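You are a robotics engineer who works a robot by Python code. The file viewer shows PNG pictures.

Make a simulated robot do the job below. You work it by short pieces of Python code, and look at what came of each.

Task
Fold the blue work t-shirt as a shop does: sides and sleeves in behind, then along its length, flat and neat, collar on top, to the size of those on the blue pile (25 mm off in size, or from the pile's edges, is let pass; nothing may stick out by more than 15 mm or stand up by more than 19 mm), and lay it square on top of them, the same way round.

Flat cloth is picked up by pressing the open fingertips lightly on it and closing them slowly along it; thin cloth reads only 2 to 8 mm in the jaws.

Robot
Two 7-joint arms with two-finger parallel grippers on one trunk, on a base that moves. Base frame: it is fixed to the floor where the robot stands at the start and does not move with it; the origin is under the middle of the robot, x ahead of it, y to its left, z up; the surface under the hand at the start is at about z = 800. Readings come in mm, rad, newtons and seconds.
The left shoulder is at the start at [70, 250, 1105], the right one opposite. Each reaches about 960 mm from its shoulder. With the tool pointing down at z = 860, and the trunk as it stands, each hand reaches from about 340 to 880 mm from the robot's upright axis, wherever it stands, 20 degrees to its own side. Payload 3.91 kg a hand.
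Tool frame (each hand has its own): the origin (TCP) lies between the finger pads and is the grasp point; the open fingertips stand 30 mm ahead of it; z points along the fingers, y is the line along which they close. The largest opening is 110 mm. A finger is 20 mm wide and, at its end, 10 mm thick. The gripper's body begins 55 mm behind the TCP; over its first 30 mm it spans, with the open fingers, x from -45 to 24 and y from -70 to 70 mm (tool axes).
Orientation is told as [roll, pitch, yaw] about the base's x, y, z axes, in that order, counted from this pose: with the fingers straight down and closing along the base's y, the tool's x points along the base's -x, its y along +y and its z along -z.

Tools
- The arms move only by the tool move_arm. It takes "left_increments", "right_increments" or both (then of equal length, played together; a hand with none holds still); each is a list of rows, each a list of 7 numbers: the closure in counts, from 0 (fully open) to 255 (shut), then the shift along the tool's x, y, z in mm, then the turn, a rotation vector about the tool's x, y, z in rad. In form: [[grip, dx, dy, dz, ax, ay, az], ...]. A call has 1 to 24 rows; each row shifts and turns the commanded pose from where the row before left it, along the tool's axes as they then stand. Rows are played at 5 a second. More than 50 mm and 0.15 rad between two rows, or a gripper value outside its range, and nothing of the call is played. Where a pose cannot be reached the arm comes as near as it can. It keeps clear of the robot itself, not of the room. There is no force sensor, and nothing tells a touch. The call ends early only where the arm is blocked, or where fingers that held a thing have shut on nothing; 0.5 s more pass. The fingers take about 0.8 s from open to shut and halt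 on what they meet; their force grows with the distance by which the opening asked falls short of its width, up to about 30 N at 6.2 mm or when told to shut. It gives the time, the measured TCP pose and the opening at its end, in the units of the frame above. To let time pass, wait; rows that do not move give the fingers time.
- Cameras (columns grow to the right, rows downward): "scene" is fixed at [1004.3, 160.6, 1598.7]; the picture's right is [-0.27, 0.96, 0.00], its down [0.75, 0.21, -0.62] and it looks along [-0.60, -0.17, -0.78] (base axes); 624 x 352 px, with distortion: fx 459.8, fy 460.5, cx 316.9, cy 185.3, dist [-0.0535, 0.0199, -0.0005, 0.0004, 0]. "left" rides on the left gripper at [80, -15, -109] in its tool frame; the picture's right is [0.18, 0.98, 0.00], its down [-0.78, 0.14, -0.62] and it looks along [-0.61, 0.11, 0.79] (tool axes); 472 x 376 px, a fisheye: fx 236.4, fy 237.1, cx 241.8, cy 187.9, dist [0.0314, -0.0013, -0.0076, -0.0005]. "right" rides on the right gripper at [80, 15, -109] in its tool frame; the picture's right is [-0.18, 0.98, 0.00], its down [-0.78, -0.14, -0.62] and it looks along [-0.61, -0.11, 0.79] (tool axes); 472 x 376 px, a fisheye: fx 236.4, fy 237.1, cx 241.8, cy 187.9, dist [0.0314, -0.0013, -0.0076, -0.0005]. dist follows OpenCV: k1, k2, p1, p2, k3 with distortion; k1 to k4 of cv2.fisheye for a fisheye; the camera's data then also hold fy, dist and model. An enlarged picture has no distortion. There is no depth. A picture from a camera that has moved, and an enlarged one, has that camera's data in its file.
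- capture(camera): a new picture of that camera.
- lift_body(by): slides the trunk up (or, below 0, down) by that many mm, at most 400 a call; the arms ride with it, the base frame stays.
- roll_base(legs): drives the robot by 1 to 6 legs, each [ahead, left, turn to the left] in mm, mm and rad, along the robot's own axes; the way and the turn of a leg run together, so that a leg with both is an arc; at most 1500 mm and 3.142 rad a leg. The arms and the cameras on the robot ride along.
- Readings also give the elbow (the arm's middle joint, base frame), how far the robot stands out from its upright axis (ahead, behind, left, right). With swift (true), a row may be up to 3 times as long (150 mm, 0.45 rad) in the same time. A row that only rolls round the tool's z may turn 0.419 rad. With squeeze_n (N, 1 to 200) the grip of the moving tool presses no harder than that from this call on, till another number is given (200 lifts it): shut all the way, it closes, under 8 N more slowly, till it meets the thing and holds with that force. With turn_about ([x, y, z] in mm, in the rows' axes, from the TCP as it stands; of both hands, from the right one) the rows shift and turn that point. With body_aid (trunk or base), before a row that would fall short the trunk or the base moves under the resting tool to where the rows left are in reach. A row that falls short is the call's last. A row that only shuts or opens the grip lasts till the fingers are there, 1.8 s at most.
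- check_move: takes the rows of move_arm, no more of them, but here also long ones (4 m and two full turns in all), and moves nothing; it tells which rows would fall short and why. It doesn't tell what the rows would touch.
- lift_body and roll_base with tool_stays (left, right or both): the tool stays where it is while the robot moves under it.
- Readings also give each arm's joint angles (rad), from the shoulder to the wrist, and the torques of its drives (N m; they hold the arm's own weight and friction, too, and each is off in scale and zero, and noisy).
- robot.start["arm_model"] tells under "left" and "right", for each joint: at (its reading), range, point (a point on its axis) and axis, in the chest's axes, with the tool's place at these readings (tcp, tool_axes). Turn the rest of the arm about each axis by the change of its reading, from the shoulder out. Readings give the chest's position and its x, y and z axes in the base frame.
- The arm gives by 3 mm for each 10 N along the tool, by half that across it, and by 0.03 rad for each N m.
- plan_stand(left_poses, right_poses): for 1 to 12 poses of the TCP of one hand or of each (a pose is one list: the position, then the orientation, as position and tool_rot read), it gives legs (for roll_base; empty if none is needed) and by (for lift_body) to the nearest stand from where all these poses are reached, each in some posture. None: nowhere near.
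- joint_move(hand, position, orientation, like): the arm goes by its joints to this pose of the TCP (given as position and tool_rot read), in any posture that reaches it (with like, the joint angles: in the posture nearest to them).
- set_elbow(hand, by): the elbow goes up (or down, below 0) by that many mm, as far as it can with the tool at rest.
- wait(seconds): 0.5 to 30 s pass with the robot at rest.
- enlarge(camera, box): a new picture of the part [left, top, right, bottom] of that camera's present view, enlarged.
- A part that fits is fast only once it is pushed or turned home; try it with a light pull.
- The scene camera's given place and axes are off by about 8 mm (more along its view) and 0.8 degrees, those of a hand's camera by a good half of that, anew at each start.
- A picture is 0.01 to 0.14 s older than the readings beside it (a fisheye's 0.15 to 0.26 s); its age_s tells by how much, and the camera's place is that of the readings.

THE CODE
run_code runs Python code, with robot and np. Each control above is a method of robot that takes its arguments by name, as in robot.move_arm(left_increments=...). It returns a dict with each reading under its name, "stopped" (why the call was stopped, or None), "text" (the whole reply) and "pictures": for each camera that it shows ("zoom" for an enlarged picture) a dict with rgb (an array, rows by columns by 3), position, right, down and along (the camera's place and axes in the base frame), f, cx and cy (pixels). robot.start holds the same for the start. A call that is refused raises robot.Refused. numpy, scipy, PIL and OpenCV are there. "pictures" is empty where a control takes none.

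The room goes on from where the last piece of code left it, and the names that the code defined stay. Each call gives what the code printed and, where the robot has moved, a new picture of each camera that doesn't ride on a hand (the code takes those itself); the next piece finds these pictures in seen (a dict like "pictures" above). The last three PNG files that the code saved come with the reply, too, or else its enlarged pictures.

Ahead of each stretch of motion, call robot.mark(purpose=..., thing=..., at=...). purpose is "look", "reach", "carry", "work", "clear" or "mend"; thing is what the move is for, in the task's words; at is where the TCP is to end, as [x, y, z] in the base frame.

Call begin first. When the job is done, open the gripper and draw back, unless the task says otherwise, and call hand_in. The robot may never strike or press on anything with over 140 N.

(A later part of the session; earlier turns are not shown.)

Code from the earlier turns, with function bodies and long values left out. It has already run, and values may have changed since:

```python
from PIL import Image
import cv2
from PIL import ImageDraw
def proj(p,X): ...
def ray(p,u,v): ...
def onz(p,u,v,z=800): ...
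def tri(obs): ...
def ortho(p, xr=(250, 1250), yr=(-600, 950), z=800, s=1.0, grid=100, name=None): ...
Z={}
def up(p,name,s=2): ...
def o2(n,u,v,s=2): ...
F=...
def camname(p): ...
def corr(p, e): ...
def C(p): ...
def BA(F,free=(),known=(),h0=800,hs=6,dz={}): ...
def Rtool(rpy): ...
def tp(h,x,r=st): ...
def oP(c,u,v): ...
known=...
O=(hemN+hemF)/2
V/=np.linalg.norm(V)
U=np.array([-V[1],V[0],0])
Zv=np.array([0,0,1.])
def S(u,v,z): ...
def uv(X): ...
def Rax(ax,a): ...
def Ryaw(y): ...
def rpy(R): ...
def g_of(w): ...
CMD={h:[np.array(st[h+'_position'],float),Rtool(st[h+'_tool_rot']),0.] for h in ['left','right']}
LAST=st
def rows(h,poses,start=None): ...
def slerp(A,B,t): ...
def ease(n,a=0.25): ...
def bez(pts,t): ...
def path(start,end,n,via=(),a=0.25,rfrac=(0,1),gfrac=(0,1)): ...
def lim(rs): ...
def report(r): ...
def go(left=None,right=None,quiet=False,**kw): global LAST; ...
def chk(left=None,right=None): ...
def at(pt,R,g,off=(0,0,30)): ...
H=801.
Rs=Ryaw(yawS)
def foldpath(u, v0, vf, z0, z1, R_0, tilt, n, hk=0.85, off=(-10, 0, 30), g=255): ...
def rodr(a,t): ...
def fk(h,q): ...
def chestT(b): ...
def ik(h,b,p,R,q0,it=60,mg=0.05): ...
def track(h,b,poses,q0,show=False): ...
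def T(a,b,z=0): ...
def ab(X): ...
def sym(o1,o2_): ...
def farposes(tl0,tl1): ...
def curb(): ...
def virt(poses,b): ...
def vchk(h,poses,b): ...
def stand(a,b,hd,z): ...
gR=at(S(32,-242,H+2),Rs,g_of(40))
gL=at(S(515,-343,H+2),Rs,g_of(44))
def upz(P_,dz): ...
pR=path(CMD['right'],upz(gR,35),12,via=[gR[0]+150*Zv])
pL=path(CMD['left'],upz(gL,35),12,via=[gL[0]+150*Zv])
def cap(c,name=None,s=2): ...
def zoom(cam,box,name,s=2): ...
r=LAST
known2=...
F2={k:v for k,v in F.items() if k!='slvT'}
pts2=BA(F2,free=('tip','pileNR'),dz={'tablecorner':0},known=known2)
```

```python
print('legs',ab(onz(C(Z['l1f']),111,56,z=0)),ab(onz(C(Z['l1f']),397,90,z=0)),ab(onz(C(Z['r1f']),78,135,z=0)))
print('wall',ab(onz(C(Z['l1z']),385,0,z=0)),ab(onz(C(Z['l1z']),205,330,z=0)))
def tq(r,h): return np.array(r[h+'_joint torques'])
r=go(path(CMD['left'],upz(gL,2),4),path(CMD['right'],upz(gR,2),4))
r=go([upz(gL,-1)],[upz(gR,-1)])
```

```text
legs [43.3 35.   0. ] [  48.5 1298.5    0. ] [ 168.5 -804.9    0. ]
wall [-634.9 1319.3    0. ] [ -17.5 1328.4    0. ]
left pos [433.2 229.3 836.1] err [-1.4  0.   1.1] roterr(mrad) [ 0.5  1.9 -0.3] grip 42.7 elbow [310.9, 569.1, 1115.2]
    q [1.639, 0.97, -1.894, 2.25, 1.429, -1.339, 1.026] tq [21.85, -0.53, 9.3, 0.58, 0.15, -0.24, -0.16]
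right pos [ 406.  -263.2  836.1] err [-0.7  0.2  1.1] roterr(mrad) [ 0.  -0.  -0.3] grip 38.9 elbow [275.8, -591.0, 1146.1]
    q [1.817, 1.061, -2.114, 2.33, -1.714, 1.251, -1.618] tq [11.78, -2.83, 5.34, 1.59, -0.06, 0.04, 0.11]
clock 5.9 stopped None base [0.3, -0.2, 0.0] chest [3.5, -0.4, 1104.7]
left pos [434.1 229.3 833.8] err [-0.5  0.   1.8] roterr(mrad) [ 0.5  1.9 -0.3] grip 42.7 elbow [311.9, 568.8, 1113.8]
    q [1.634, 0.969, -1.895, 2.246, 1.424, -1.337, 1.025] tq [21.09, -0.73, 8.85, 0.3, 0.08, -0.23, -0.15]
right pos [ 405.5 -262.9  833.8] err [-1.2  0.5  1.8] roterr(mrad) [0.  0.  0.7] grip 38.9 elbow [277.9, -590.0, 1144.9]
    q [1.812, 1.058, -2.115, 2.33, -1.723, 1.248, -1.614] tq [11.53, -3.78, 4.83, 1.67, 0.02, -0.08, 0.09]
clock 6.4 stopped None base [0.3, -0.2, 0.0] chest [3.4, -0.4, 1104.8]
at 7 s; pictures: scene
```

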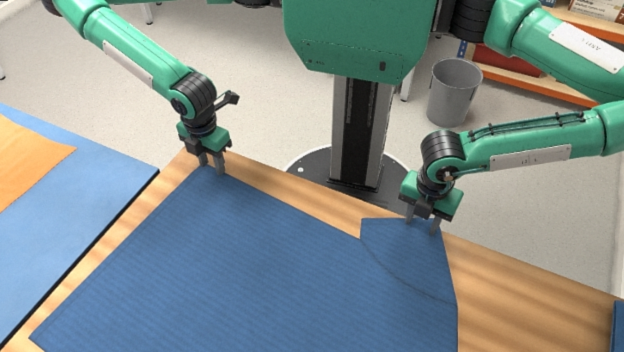

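```python
r0=LAST
r=go([upz(gL,-3.5)],[upz(gR,-3.5)])
def force(h,ra,rb):
    q=np.array(rb[h+'_joint angles']); x,Q,ps,axs=fk(h,q); J=np.cross(axs,x-ps)/1000
    return -np.linalg.lstsq(J,tq(rb,h)-tq(ra,h),rcond=None)[0]
print([force(h,r0,r) for h in ['left','right']])
zoom('left',[170,90,320,220],'l2'); zoom('right',[170,90,320,220],'r2');
```

```text
left pos [433.8 229.3 833.4] err [-0.8  0.   3.9] roterr(mrad) [ 1.4 -2.5 -0.3] grip 42.9 elbow [313.0, 568.9, 1114.1]
    q [1.632, 0.967, -1.895, 2.246, 1.421, -1.335, 1.026] tq [18.53, -1.16, 6.8, 0.18, 0.28, -0.06, -0.11]
right pos [ 405.6 -263.   833.3] err [-1.1  0.4  3.8] roterr(mrad) [-3.  -3.3  0.7] grip 38.9 elbow [277.9, -590.0, 1144.9]
    q [1.808, 1.056, -2.115, 2.327, -1.726, 1.248, -1.614] tq [9.42, -2.59, 3.83, 1.1, -0.11, -0.03, 0.13]
clock 7.1 stopped None base [0.3, -0.2, 0.0] chest [2.3, -0.1, 1105.2]
[array([0.2, 1.1, 7. ]), array([-0.1,  2. ,  4.7])]
at 7 s; pictures: scene, l2.png, r2.png
```

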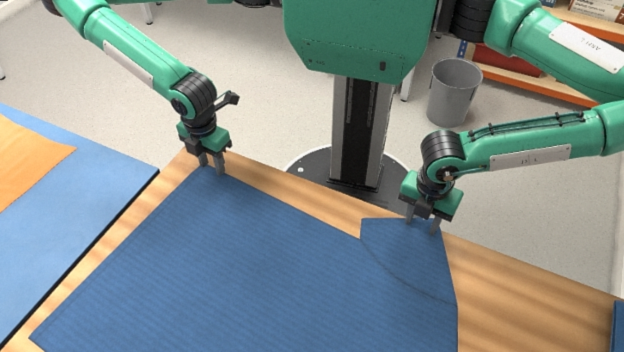

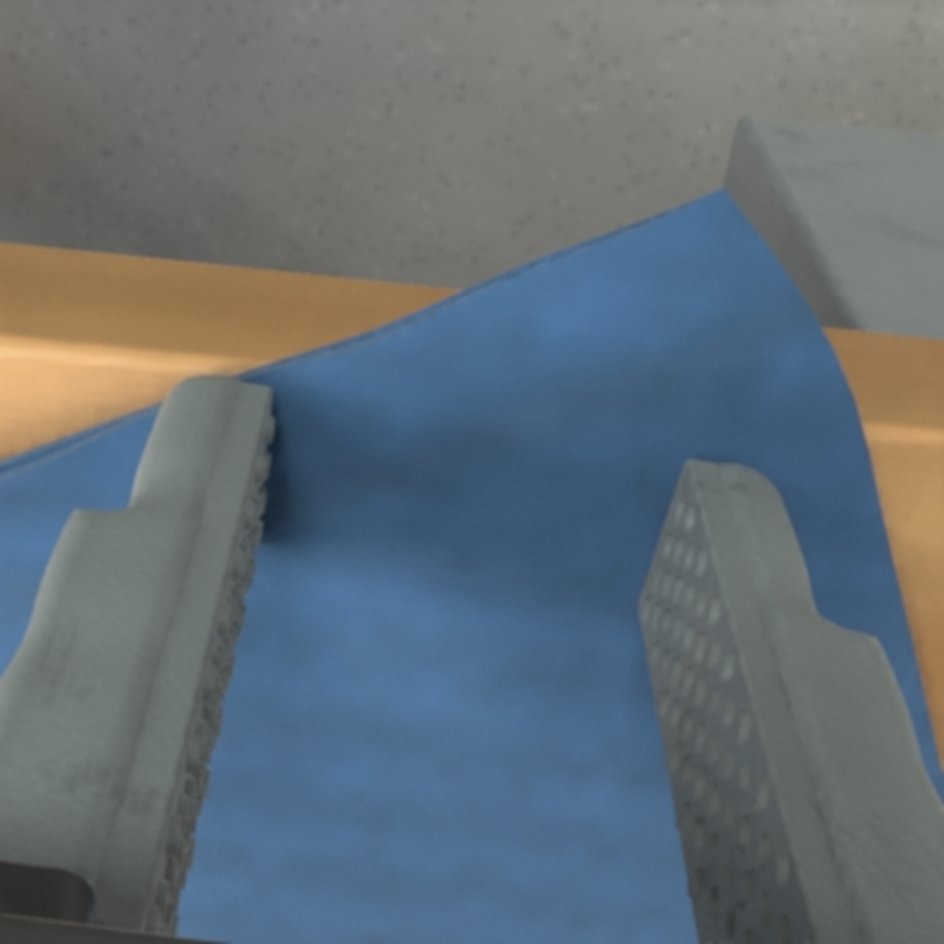

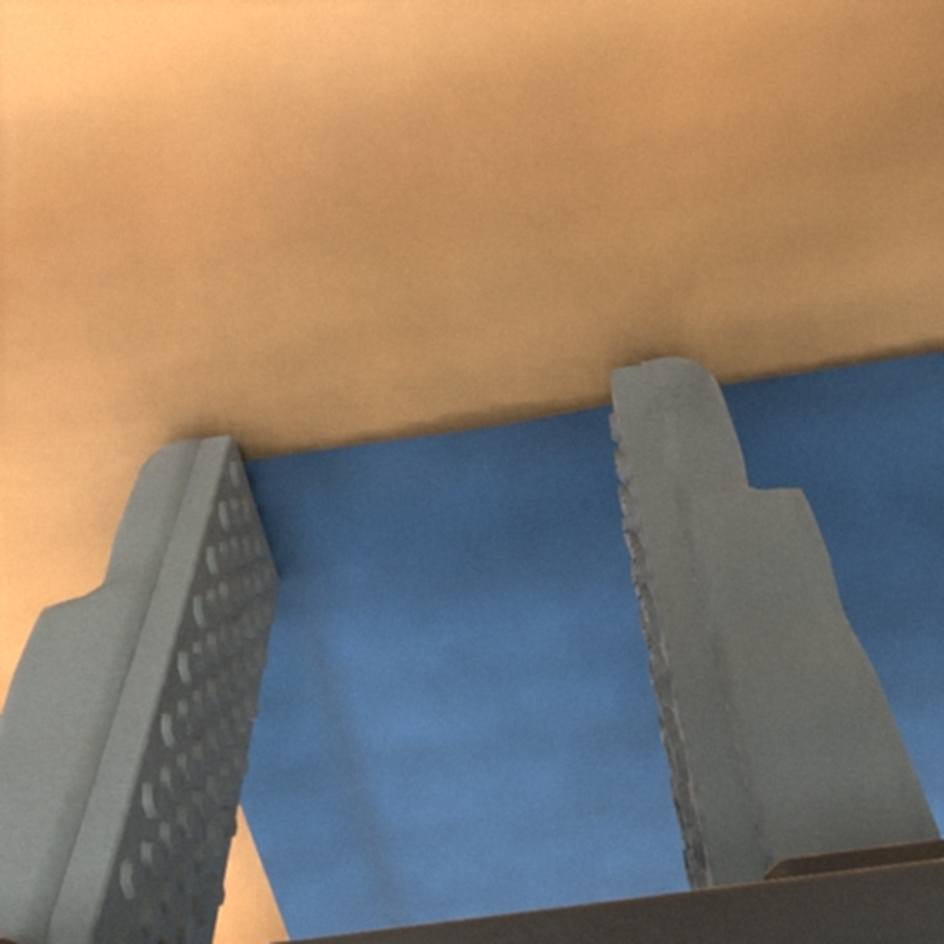

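```python
robot.mark(purpose='work',thing='pinch the near side and sleeve of the blue t-shirt',at=[float(x) for x in gL[0]])
n=8; pl=[];pr=[]
for i in range(1,n+1):
    s=i/n
    pl.append((gL[0]-2.8*Zv,Rs,g_of(44*(1-s)))); pr.append((gR[0]-2.8*Zv+18*s*U,Rs,g_of(40*(1-s))))
pl.append(pl[-1]); pr.append(pr[-1])
r=go(pl,pr)
zoom('left',[150,70,340,230],'l3'); zoom('right',[150,70,340,230],'r3'); zoom('scene',[170,120,290,190],'s3');
```

```text
left pos [433.6 229.  833.6] err [-1.  -0.3  3.4] roterr(mrad) [-5.3 -0.6 -1.3] grip 4.4 elbow [311.1, 569.3, 1115.0]
    q [1.656, 0.97, -1.911, 2.25, 1.436, -1.325, 1.023] tq [18.04, -0.3, 6.4, 0.15, 0.09, -0.31, -0.15]
right pos [ 410.9 -245.9  833.5] err [-0.5  0.1  3.3] roterr(mrad) [ 0.1 -7.3 -4.2] grip 4.2 elbow [296.0, -577.0, 1148.1]
    q [1.819, 0.998, -2.112, 2.32, -1.709, 1.236, -1.566] tq [10.12, -3.56, 4.49, 1.67, 0.11, -0.44, 0.05]
clock 9.1 stopped None base [0.3, -0.2, 0.0] chest [2.6, -0.3, 1101.0]
at 9 s; pictures: scene, l3.png, r3.png, s3.png
```

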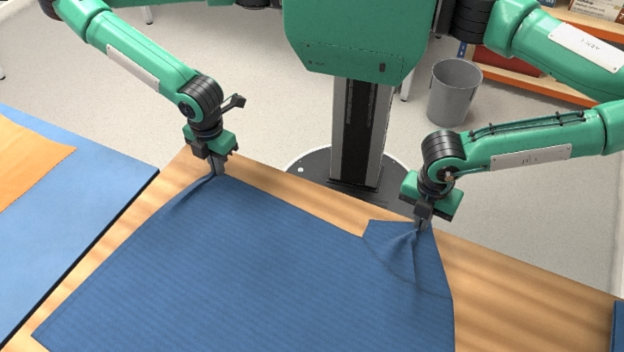

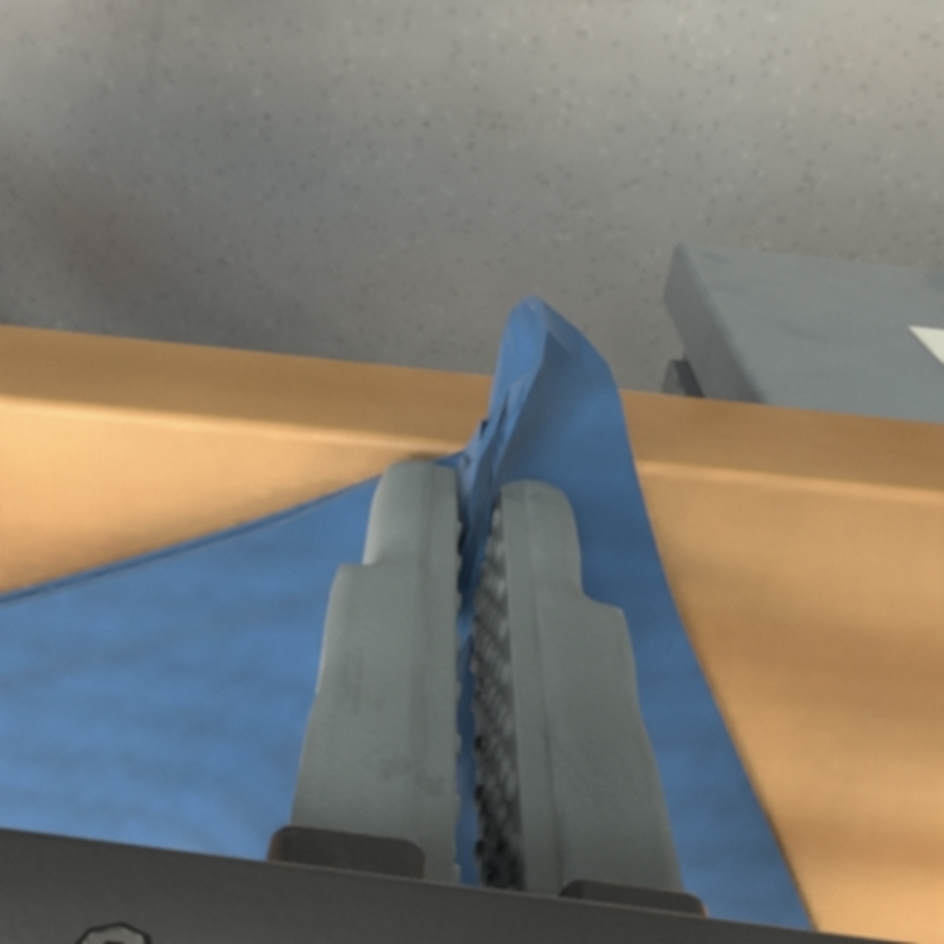

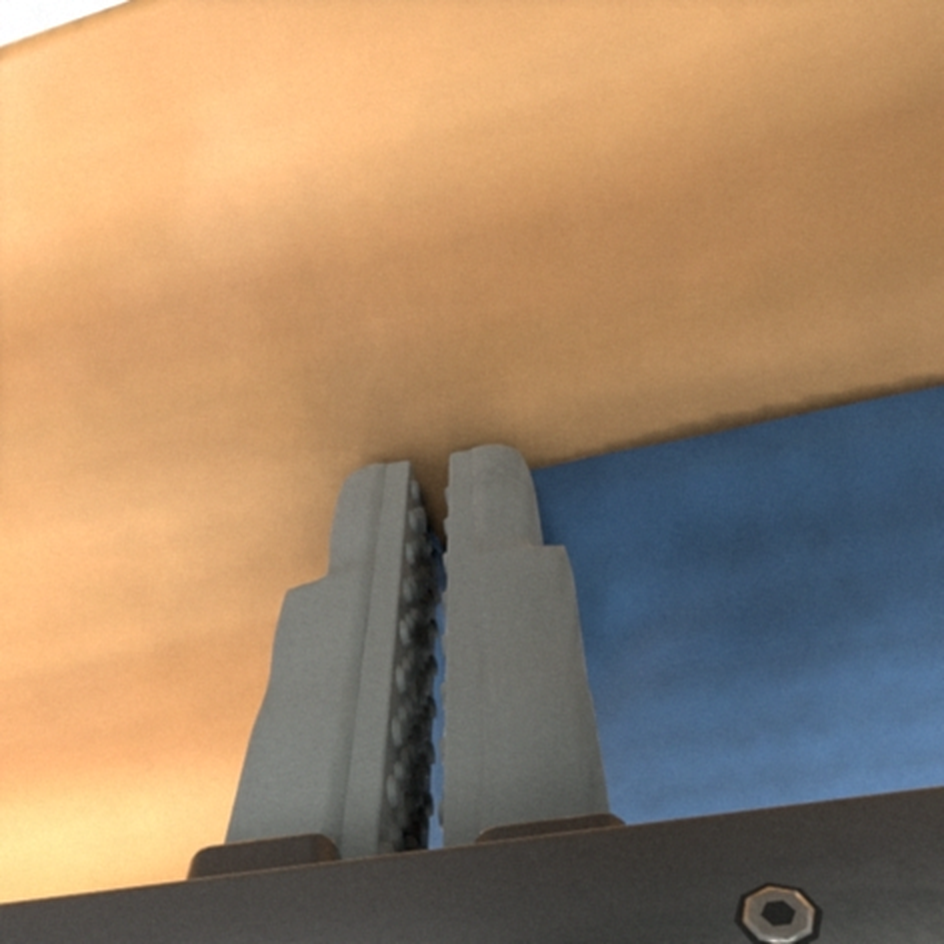

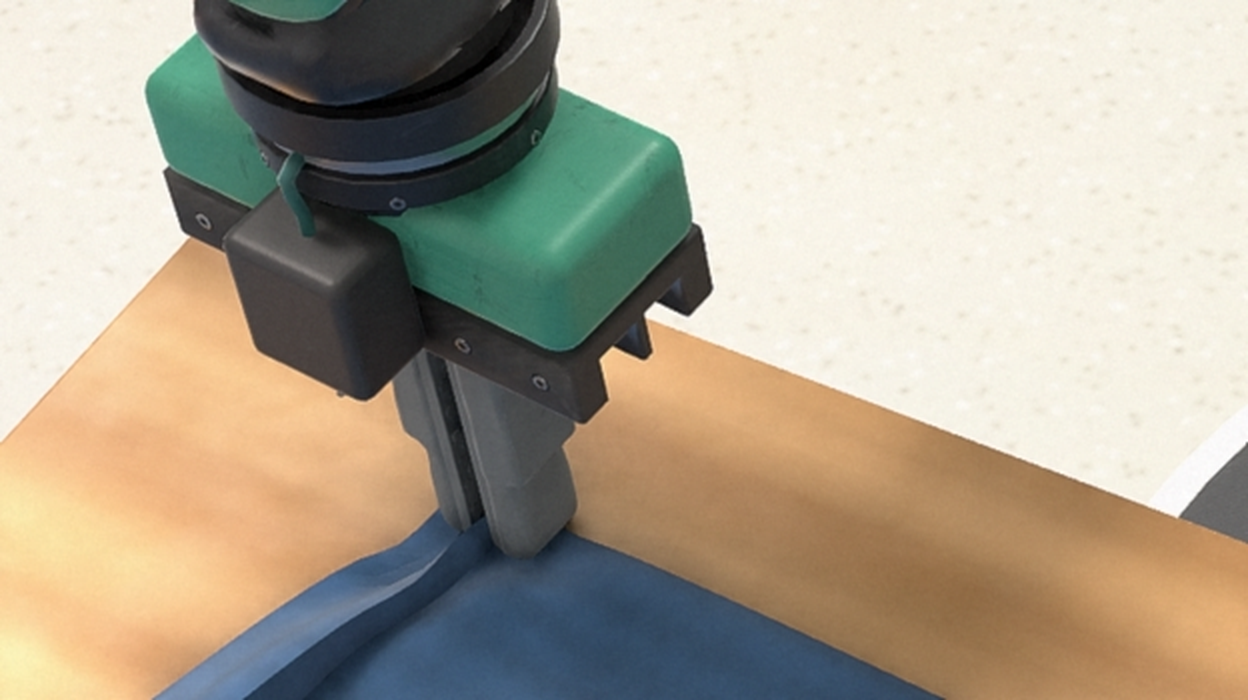

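```python
def arc(u,v0,vf,z0,z1,R_0,tilt,s0,s1,n,hk=0.85,off=(-10,0,30),g=255,u1=None,tp_=1.0,a=0.2,dv=0):
    out=[]; r=vf-v0; sg=np.sign(r); u1=u if u1 is None else u1
    for e in ease(n,a):
        s=s0+(s1-s0)*e; th=np.pi*s
        pt=S(u+(u1-u)*s,vf-r*np.cos(th)+dv*s,z0+(z1-z0)*s+abs(r)*hk*np.sin(th))
        out.append(at(pt,Rax(U,sg*tilt*s**tp_)@R_0,g,off))
    return out
HC=803.5
aR=arc(50,-232,-142,HC,HC+8,Rs,np.radians(50),0,0.5,10,tp_=1.5); aL=arc(515,-333,-142,HC,HC+8,Rs,np.radians(50),0,0.5,10,tp_=1.5)
print(lim(rows('left',aL)),lim(rows('right',aR)))
c=chk(aL,aR)
s=cap('scene'); ortho(C(s),xr=(300,950),yr=(-500,450),z=803,s=1.2,name='o.png')
if 'every row' in c['text']:
    robot.mark(purpose='work',thing='fold the near side and sleeve of the blue t-shirt in',at=[float(x) for x in aL[-1][0]])
    go(aL,aR)
    zoom('scene',[150,60,500,352],'s4'); cap('right','r4')
```

```text
(np.float64(35.9), np.float64(0.048)) (np.float64(17.8), np.float64(0.048))
every row is in reach
left pos [ 627.   176.6 1001.8] err [-1.3 -0.6  0.3] roterr(mrad) [2.3 5.  1.4] grip 4.4 elbow [420.1, 427.1, 1187.1]
    q [1.812, 0.508, -1.747, 1.377, 1.96, -1.813, 0.609] tq [34.01, -0.53, 11.28, -1.74, 0.19, -0.38, -0.11]
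right pos [ 506.2 -271.7  916.9] err [-1.3  0.1  1.3] roterr(mrad) [-2.8 -2.9  3.3] grip 3.7 elbow [317.0, -556.9, 1177.8]
    q [1.89, 0.918, -1.998, 1.876, -1.157, 1.482, -2.023] tq [15.08, -3.91, 6.64, -1.27, 0.05, 0.1, 0.16]
clock 11.7 stopped None base [0.3, -0.2, 0.0] chest [4.7, -0.8, 1104.4]
at 13 s; pictures: scene, o.png, s4.png, r4.png
```

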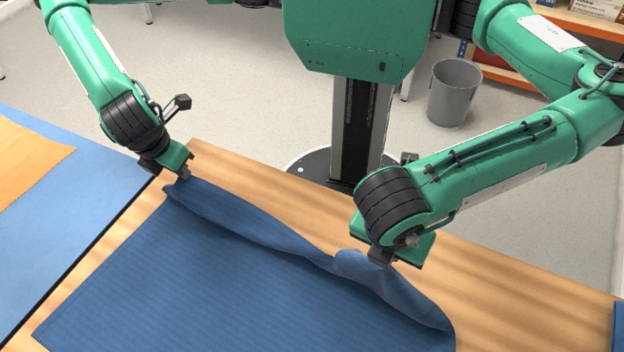

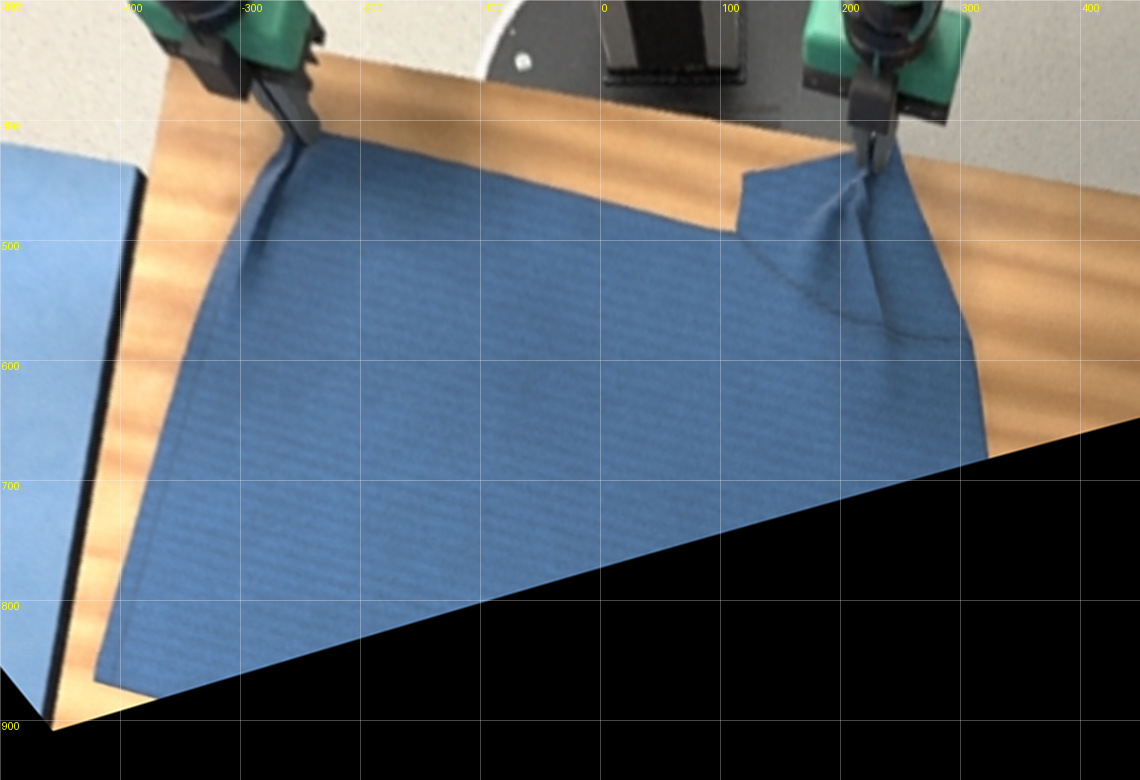

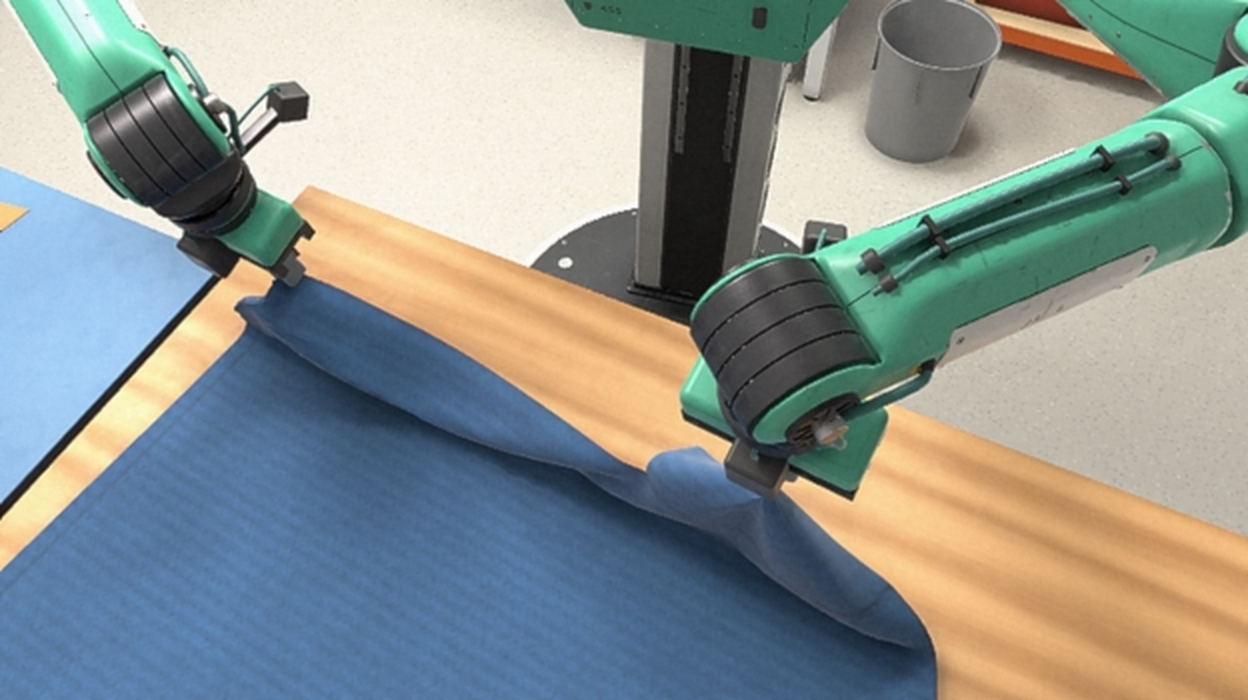

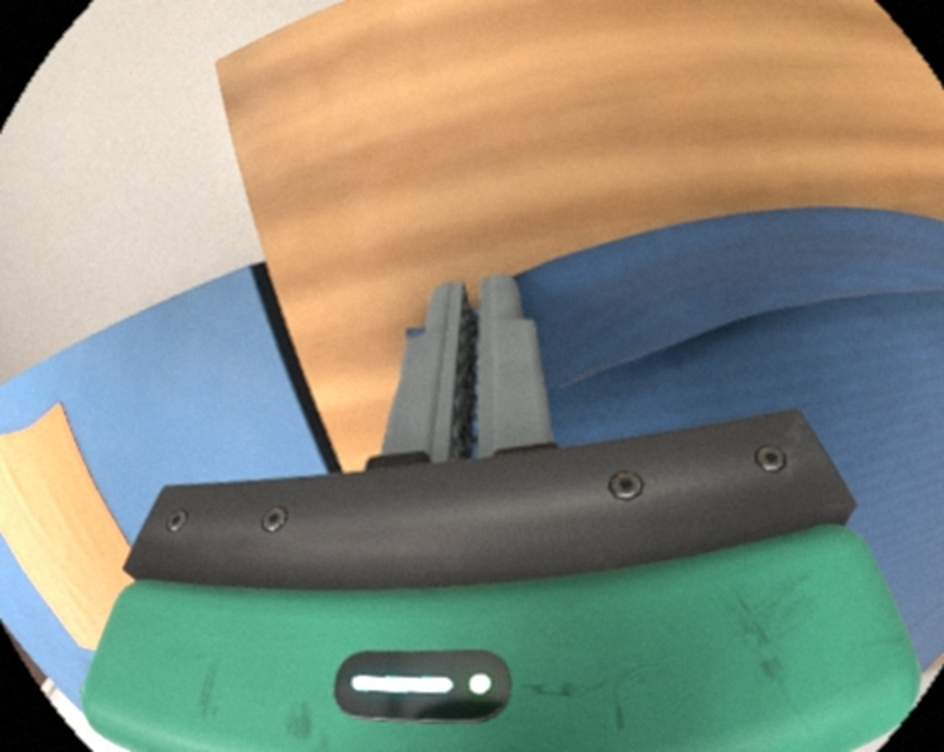

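```python
bR=arc(50,-232,-142,HC,HC+8,Rs,np.radians(50),0.5,1,10,tp_=1.5); bL=arc(515,-333,-142,HC,HC+8,Rs,np.radians(50),0.5,1,10,tp_=1.5)
def short(t): return 'ok' if 'every row' in t else t.split('short:')[1][:75]
for z in [1105,1160]:
 for aa,bb,hd in [(-190,360,-10),(-160,365,-10),(-160,365,-15),(-140,360,-12)]:
    b=stand(aa,bb,hd,z)
    print(z,aa,bb,hd,'| near L',short(vchk('left',[tuple(CMD['left'])]+bL,b)),'| R',short(vchk('right',[tuple(CMD['right'])]+bR,b)))
    a,b_=farposes(12,40)
    print('        far L',short(vchk('left',b_,b)),'| R',short(vchk('right',a,b)))
cap('left','l4'); zoom('scene',[140,150,300,240],'s4a'); zoom('scene',[300,220,480,352],'s4b');
```

```text
1105 -190 360 -10 | near L ok | R ok
        far L  row 1, 2 (row 1: the arm is stretched; short by 33.0 mm and 0.052 rad; ano | R ok
1105 -160 365 -10 | near L ok | R ok
        far L  row 8, 9 (row 8: joint 4 at its end (1 is at the shoulder); short by 21.0  | R ok
1105 -160 365 -15 | near L ok | R ok
        far L  row 8, 9 (row 8: joint 4 at its end (1 is at the shoulder); short by 66.0  | R ok
1105 -140 360 -12 | near L ok | R ok
        far L  row 8, 9 (row 8: joint 4 at its end (1 is at the shoulder); short by 77.0  | R ok
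1160 -190 360 -10 | near L ok | R ok
        far L  row 1, 2 (row 1: the arm is stretched; short by 47.0 mm and 0.07 rad; anot | R ok
1160 -160 365 -10 | near L ok | R ok
        far L ok | R ok
1160 -160 365 -15 | near L ok | R ok
        far L  row 8 (row 8: joint 4 at its end (1 is at the shoulder); short by 40.0 mm  | R ok
1160 -140 360 -12 | near L ok | R ok
        far L  row 8, 9 (row 8: joint 4 at its end (1 is at the shoulder); short by 61.0  | R ok
at 13 s; pictures: scene, l4.png, s4a.png, s4b.png
```

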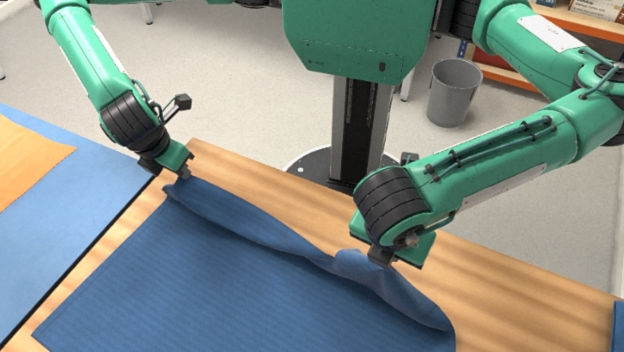

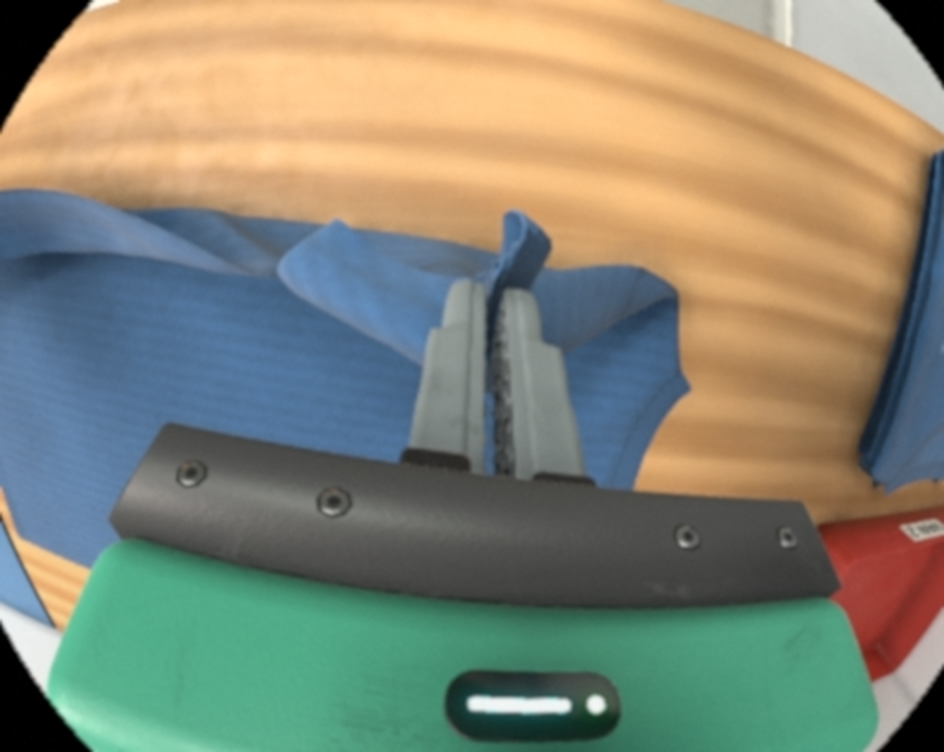

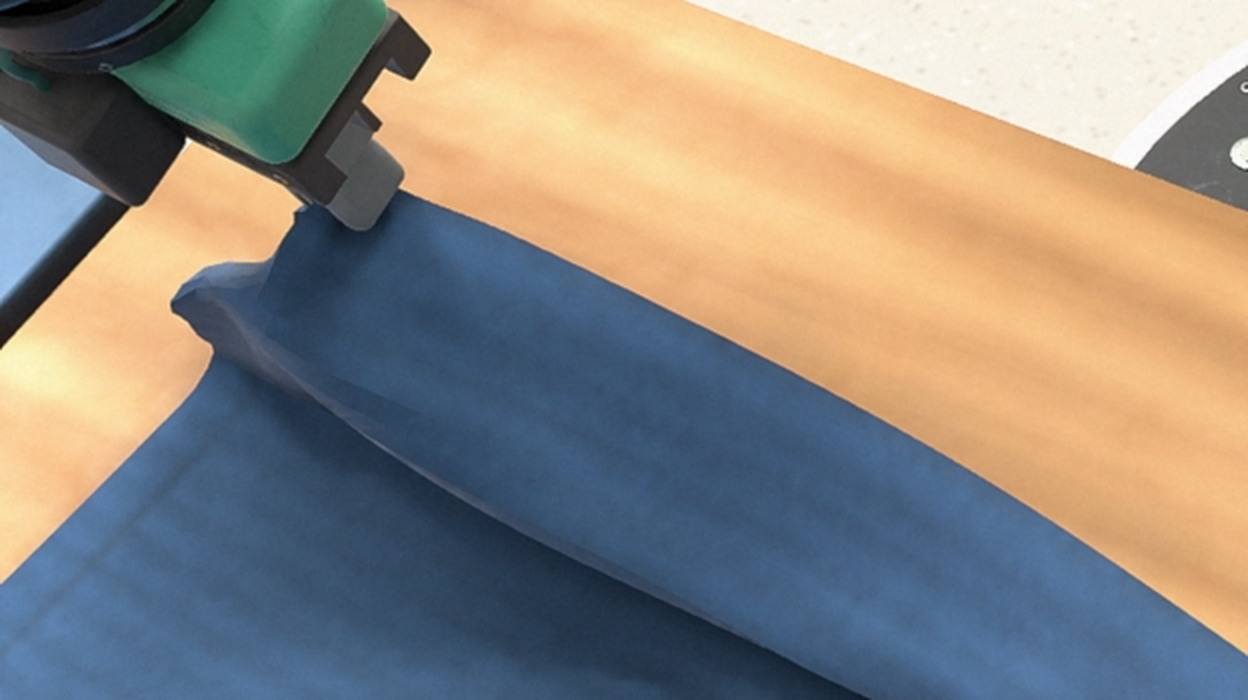

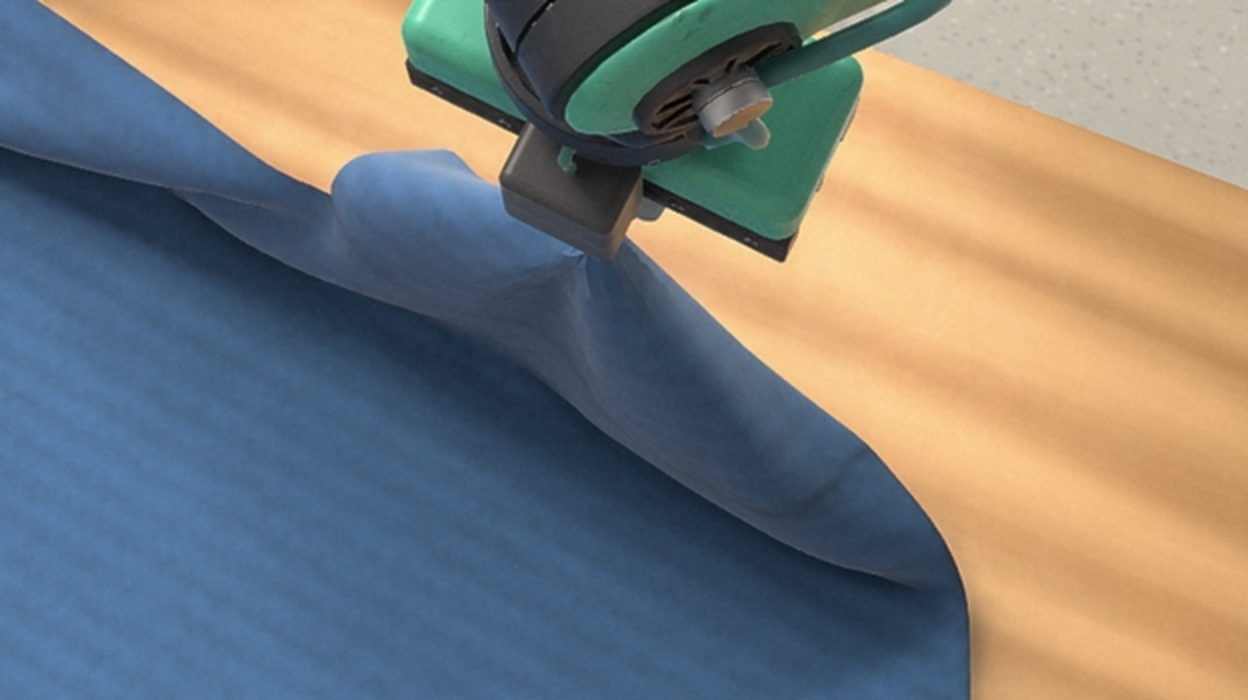

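```python
def leg_to(b,frm=None):
    c=frm or curb(); d=Rax(Zv,-c[2])@np.array([b[0]-c[0],b[1]-c[1],0]); th=b[2]-c[2]
    if abs(th)<1e-6: return [float(d[0]),float(d[1]),0.]
    Vm=np.array([[np.sin(th),-(1-np.cos(th))],[1-np.cos(th),np.sin(th)]])/th
    a=np.linalg.solve(Vm,d[:2]); return [float(a[0]),float(a[1]),float(th)]
B1=stand(-165,365,-10,1105); lg=leg_to(B1); print(B1,lg)
robot.mark(purpose='work',thing='fold the near side and sleeve of the blue t-shirt in',at=[float(x) for x in bL[-1][0]])
r=robot.roll_base(legs=[lg],tool_stays='both'); LAST=r; report(r); print(ab(r['robot x, y, heading'][:2])); print(r['text'][-300:])
```

```text
(np.float64(220.63111969110184), np.float64(33.96013310741449), np.float64(-0.17453292519943295), 1105) [216.79049573979742, 53.30089170343513, -0.17453292519943295]
left pos [ 627.6  173.8 1002.5] err [-0.7 -3.4  1. ] roterr(mrad) [-0.4 -1.5 -8.3] grip 4.4 elbow [625.2, 525.7, 1191.0]
    q [1.929, 0.925, -1.726, 2.244, 2.105, -1.649, 1.213] tq [21.68, -2.08, 9.78, -2.19, 0.44, -0.34, -0.14]
right pos [ 504.6 -274.4  916.9] err [-2.9 -2.6  1.3] roterr(mrad) [  2.2   0.9 -10.9] grip 3.7 elbow [368.8, -600.9, 1169.1]
    q [1.943, 1.093, -2.005, 2.395, -1.227, 1.452, -1.834] tq [10.77, -4.58, 5.0, -0.76, 0.18, 0.04, 0.09]
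clock 18.4 stopped None base [220.3, 32.7, -0.175] chest [223.3, 32.1, 1103.7]
[-165.1  363.7]
 0.09]
right_elbow: [368.8, -600.9, 1169.1]
trunk travel left (down, up): [-539.0, 401.0]
robot x, y, heading: [220.3, 32.7, -0.175]
stands out: [490.0, 290.0, 630.0, 670.0]
chest position: [223.3, 32.1, 1103.7]
chest axes: [[0.984, -0.1779, -0.0031], [0.1779, 0.984, 0.0001], [0.0031, -0.0007, 1.0]]
at 19 s; pictures: scene
```

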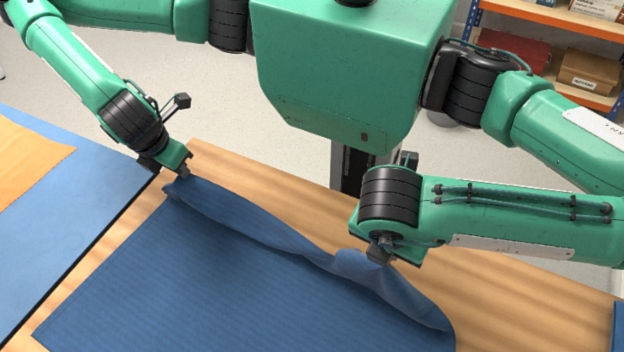

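```python
def resync(bias=(1.,0,-1.)):
    for h in ['left','right']:
        CMD[h][0]=np.array(LAST[h+'_position'])+np.array(bias); CMD[h][1]=Rtool(LAST[h+'_tool_rot'])
resync()
bR=arc(50,-232,-142,HC,HC+9,Rs,np.radians(58),0.5,1,11,tp_=1.6); bL=arc(515,-333,-142,HC,HC+9,Rs,np.radians(58),0.5,1,11,tp_=1.6)
print(lim(rows('left',bL)),lim(rows('right',bR)))
c=chk(bL,bR)
if 'every row' in c['text']:
    go(bL,bR)
    zoom('scene',[120,130,480,352],'s5'); cap('right','r5'); cap('left','l5')
```

```text
(np.float64(33.3), np.float64(0.081)) (np.float64(16.7), np.float64(0.081))
every row is in reach
left pos [831.6 121.8 838.2] err [-1.  -0.4  1.3] roterr(mrad) [ 4.3 -4.5 -2.7] grip 4.4 elbow [731.8, 302.0, 1103.0]
    q [1.59, 0.309, -2.154, 1.0, 2.396, -1.998, 0.508] tq [34.65, 0.2, 7.46, -2.37, 0.39, -0.6, -0.16]
right pos [ 613.1 -300.6  838.1] err [-1.2 -0.   1.2] roterr(mrad) [-1.1 -0.   4.4] grip 3.7 elbow [497.9, -536.0, 1110.2]
    q [1.613, 0.749, -2.07, 1.628, -0.787, 1.768, -2.309] tq [17.53, -0.81, 6.23, -0.66, 0.46, 0.44, 0.08]
clock 21.3 stopped None base [220.2, 32.7, -0.175] chest [224.5, 31.0, 1106.3]
at 22 s; pictures: scene, s5.png, r5.png, l5.png
```

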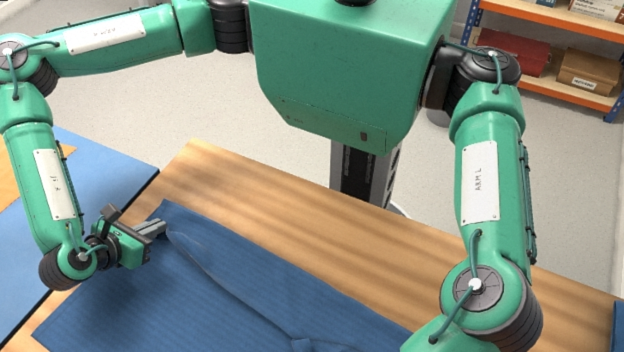

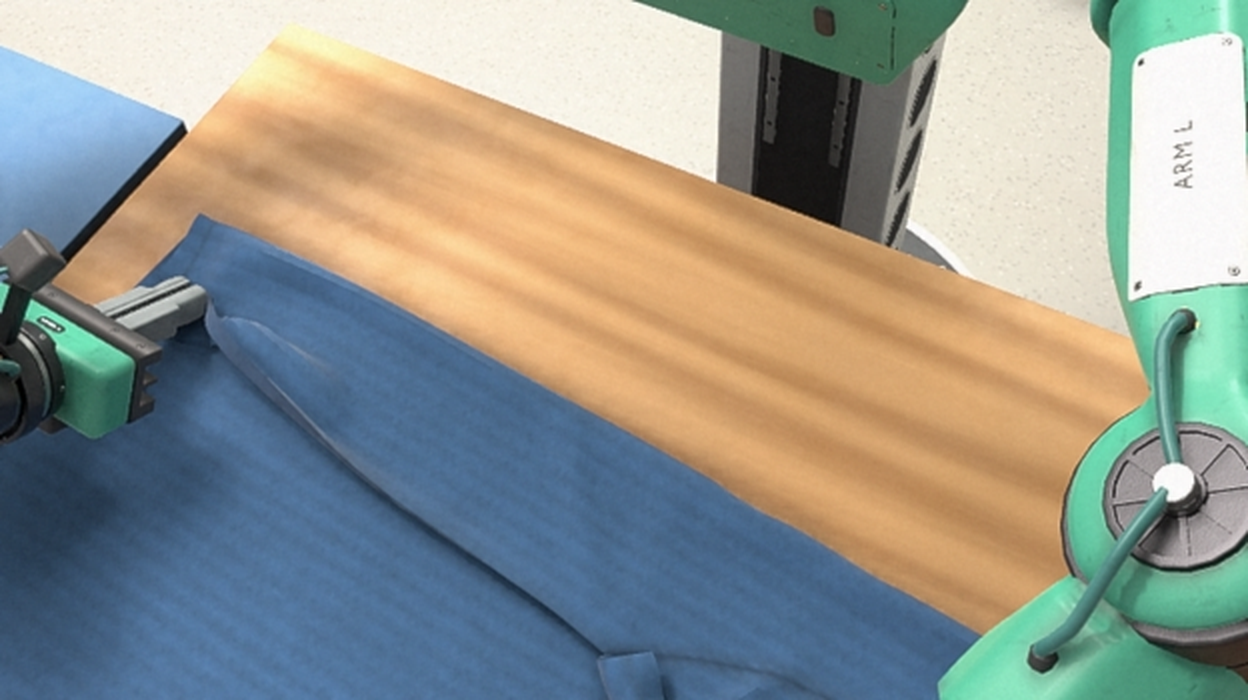

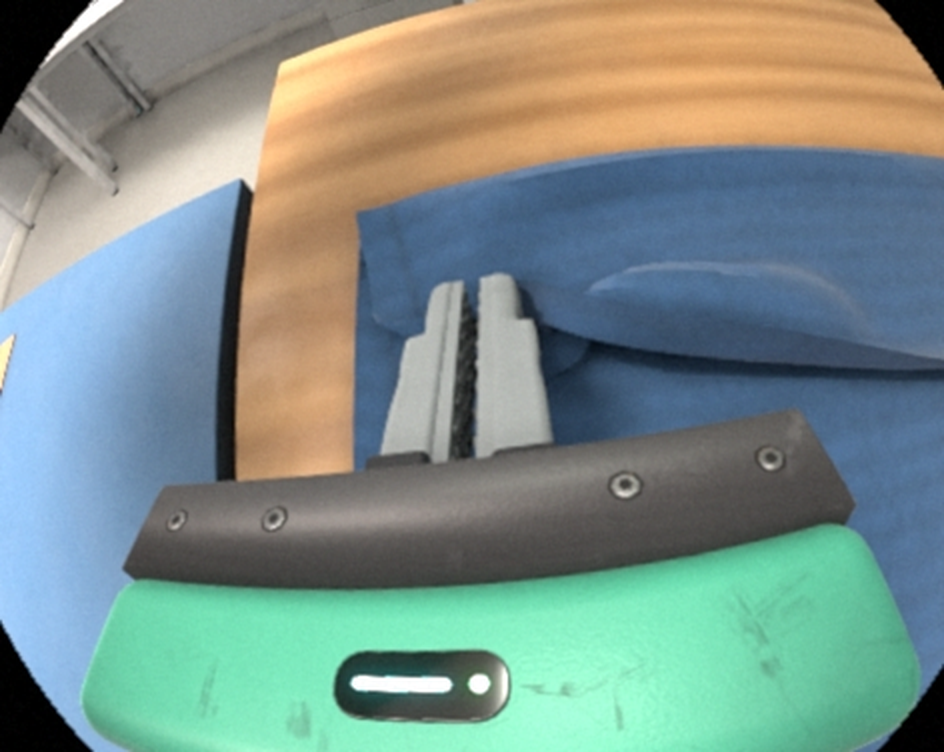

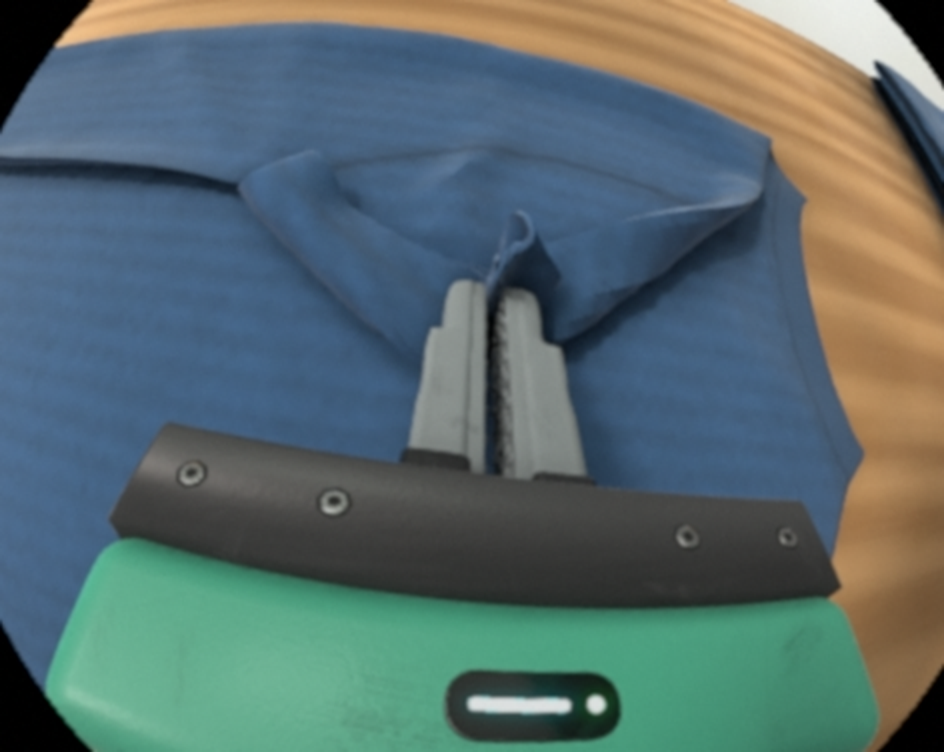

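```python
def orthoF(p,org,ex,ey,xr,yr,z,s=1.5,grid=50,name=None,lines=()):
    # picture: down = ex, right = ey
    xs=np.arange(xr[0],xr[1],1/s); ys=np.arange(yr[0],yr[1],1/s); Y,X=np.meshgrid(ys,xs)
    W=np.array([org[0],org[1],z])+X[...,None]*ex+Y[...,None]*ey
    m=proj(C(p),W).astype(np.float32); im=cv2.remap(p['rgb'],m[...,0],m[...,1],cv2.INTER_CUBIC)
    I=Image.fromarray(im); D=ImageDraw.Draw(I,'RGBA')
    if grid:
        for x in range(int(np.ceil(xr[0]/grid)*grid),int(xr[1]),grid):
            D.line([(0,(x-xr[0])*s),(im.shape[1],(x-xr[0])*s)],fill=(255,255,255,50)); D.text((2,(x-xr[0])*s),str(x),fill=(255,255,0))
        for y in range(int(np.ceil(yr[0]/grid)*grid),int(yr[1]),grid):
            D.line([((y-yr[0])*s,0),((y-yr[0])*s,im.shape[0])],fill=(255,255,255,50)); D.text(((y-yr[0])*s+2,2),str(y),fill=(255,255,0))
    for l in lines: D.line([((y-yr[0])*s,(x-xr[0])*s) for x,y in l],fill=(255,0,0,200))
    if name: I.save(name)
    return np.array(I)
def oS(p,name,z=806,vr=(-220,420),ur=(-60,780),s=1.5,**k): return orthoF(p,O,V,U,vr,ur,z,s,name=name,**k)
ims=[oS(Z[n],None,vr=(-200,120)) for n in ['s5','l5','r5']]
Image.fromarray(np.vstack(ims)).save('o.png')
```

```text
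at 22 s; pictures: o.png
```

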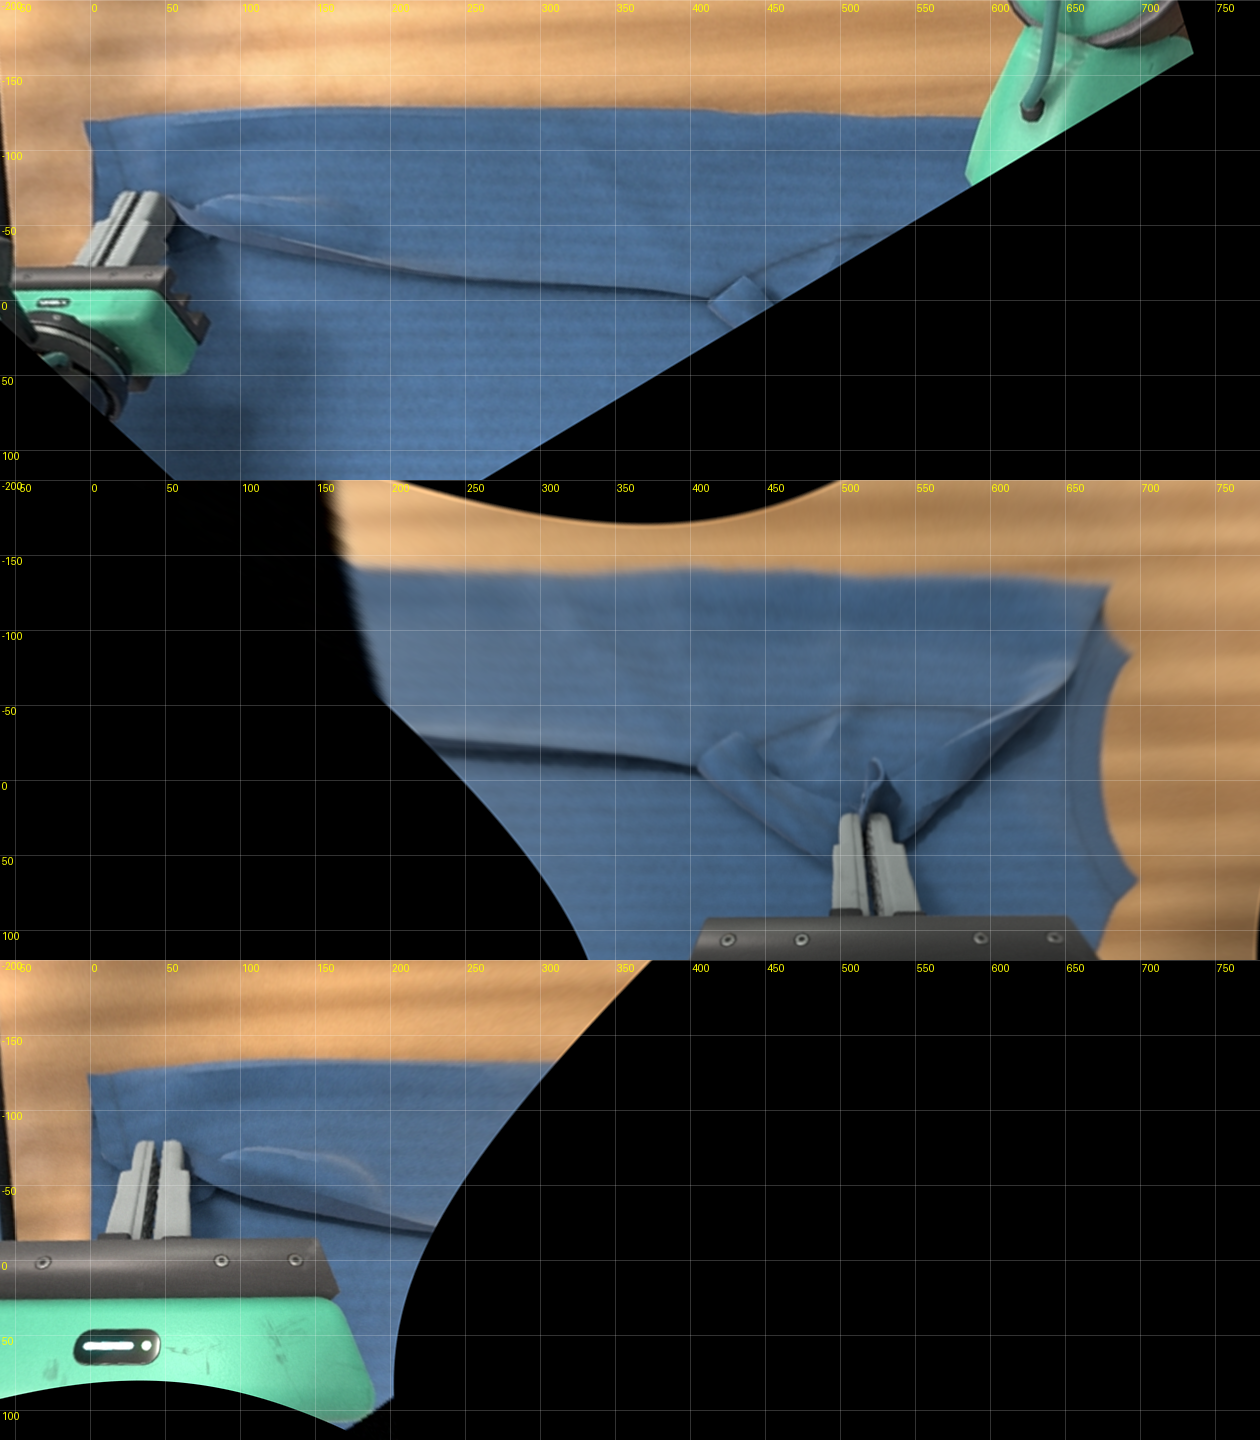

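```python
def opening(P_,ws): return [(P_[0],P_[1],g_of(w)) for w in ws]
oL=opening(CMD['left'],[16,30,44]); oR=opening(CMD['right'],[16,30,40])
wL=at(S(505,150,H+150),Rax(U,np.radians(8))@Rs,g_of(44)); wR=at(S(40,70,H+130),Rax(U,np.radians(8))@Rs,g_of(40))
pL=oL+path(oL[-1],wL,10,via=[oL[-1][0]+60*V+30*Zv],rfrac=(0.15,1)); pR=oR+path(oR[-1],wR,10,via=[oR[-1][0]+60*V+30*Zv],rfrac=(0.15,1))
print(lim(rows('left',pL)),lim(rows('right',pR)))
c=chk(pL,pR)
if 'every row' in c['text']:
    robot.mark(purpose='clear',thing='near side and sleeve of the blue t-shirt',at=[float(x) for x in wL[0]])
    go(pL,pR)
    zoom('scene',[120,130,480,352],'s6'); cap('right','r6'); cap('left','l6')
```

```text
(np.float64(21.1), np.float64(0.125)) (np.float64(20.3), np.float64(0.125))
every row is in reach
left pos [911.3  90.1 981.8] err [-0.8 -0.4  1.1] roterr(mrad) [-1.6  1.8  3. ] grip 44.4 elbow [695.9, 362.1, 1244.1]
    q [1.988, 0.45, -2.098, 1.335, 2.107, -1.463, 0.641] tq [34.43, -0.84, 10.13, -3.4, 0.29, -0.38, -0.11]
right pos [ 713.2 -337.5  962. ] err [-0.9  0.3  1.3] roterr(mrad) [-3.5  2.4 -0.7] grip 39.6 elbow [440.2, -562.0, 1200.1]
    q [1.963, 0.878, -1.962, 1.815, -1.239, 1.515, -2.194] tq [16.41, -4.7, 6.98, -2.24, 0.14, 0.13, 0.05]
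clock 25.3 stopped None base [220.3, 32.7, -0.175] chest [224.6, 31.0, 1103.4]
at 25 s; pictures: scene, s6.png, r6.png, l6.png
```

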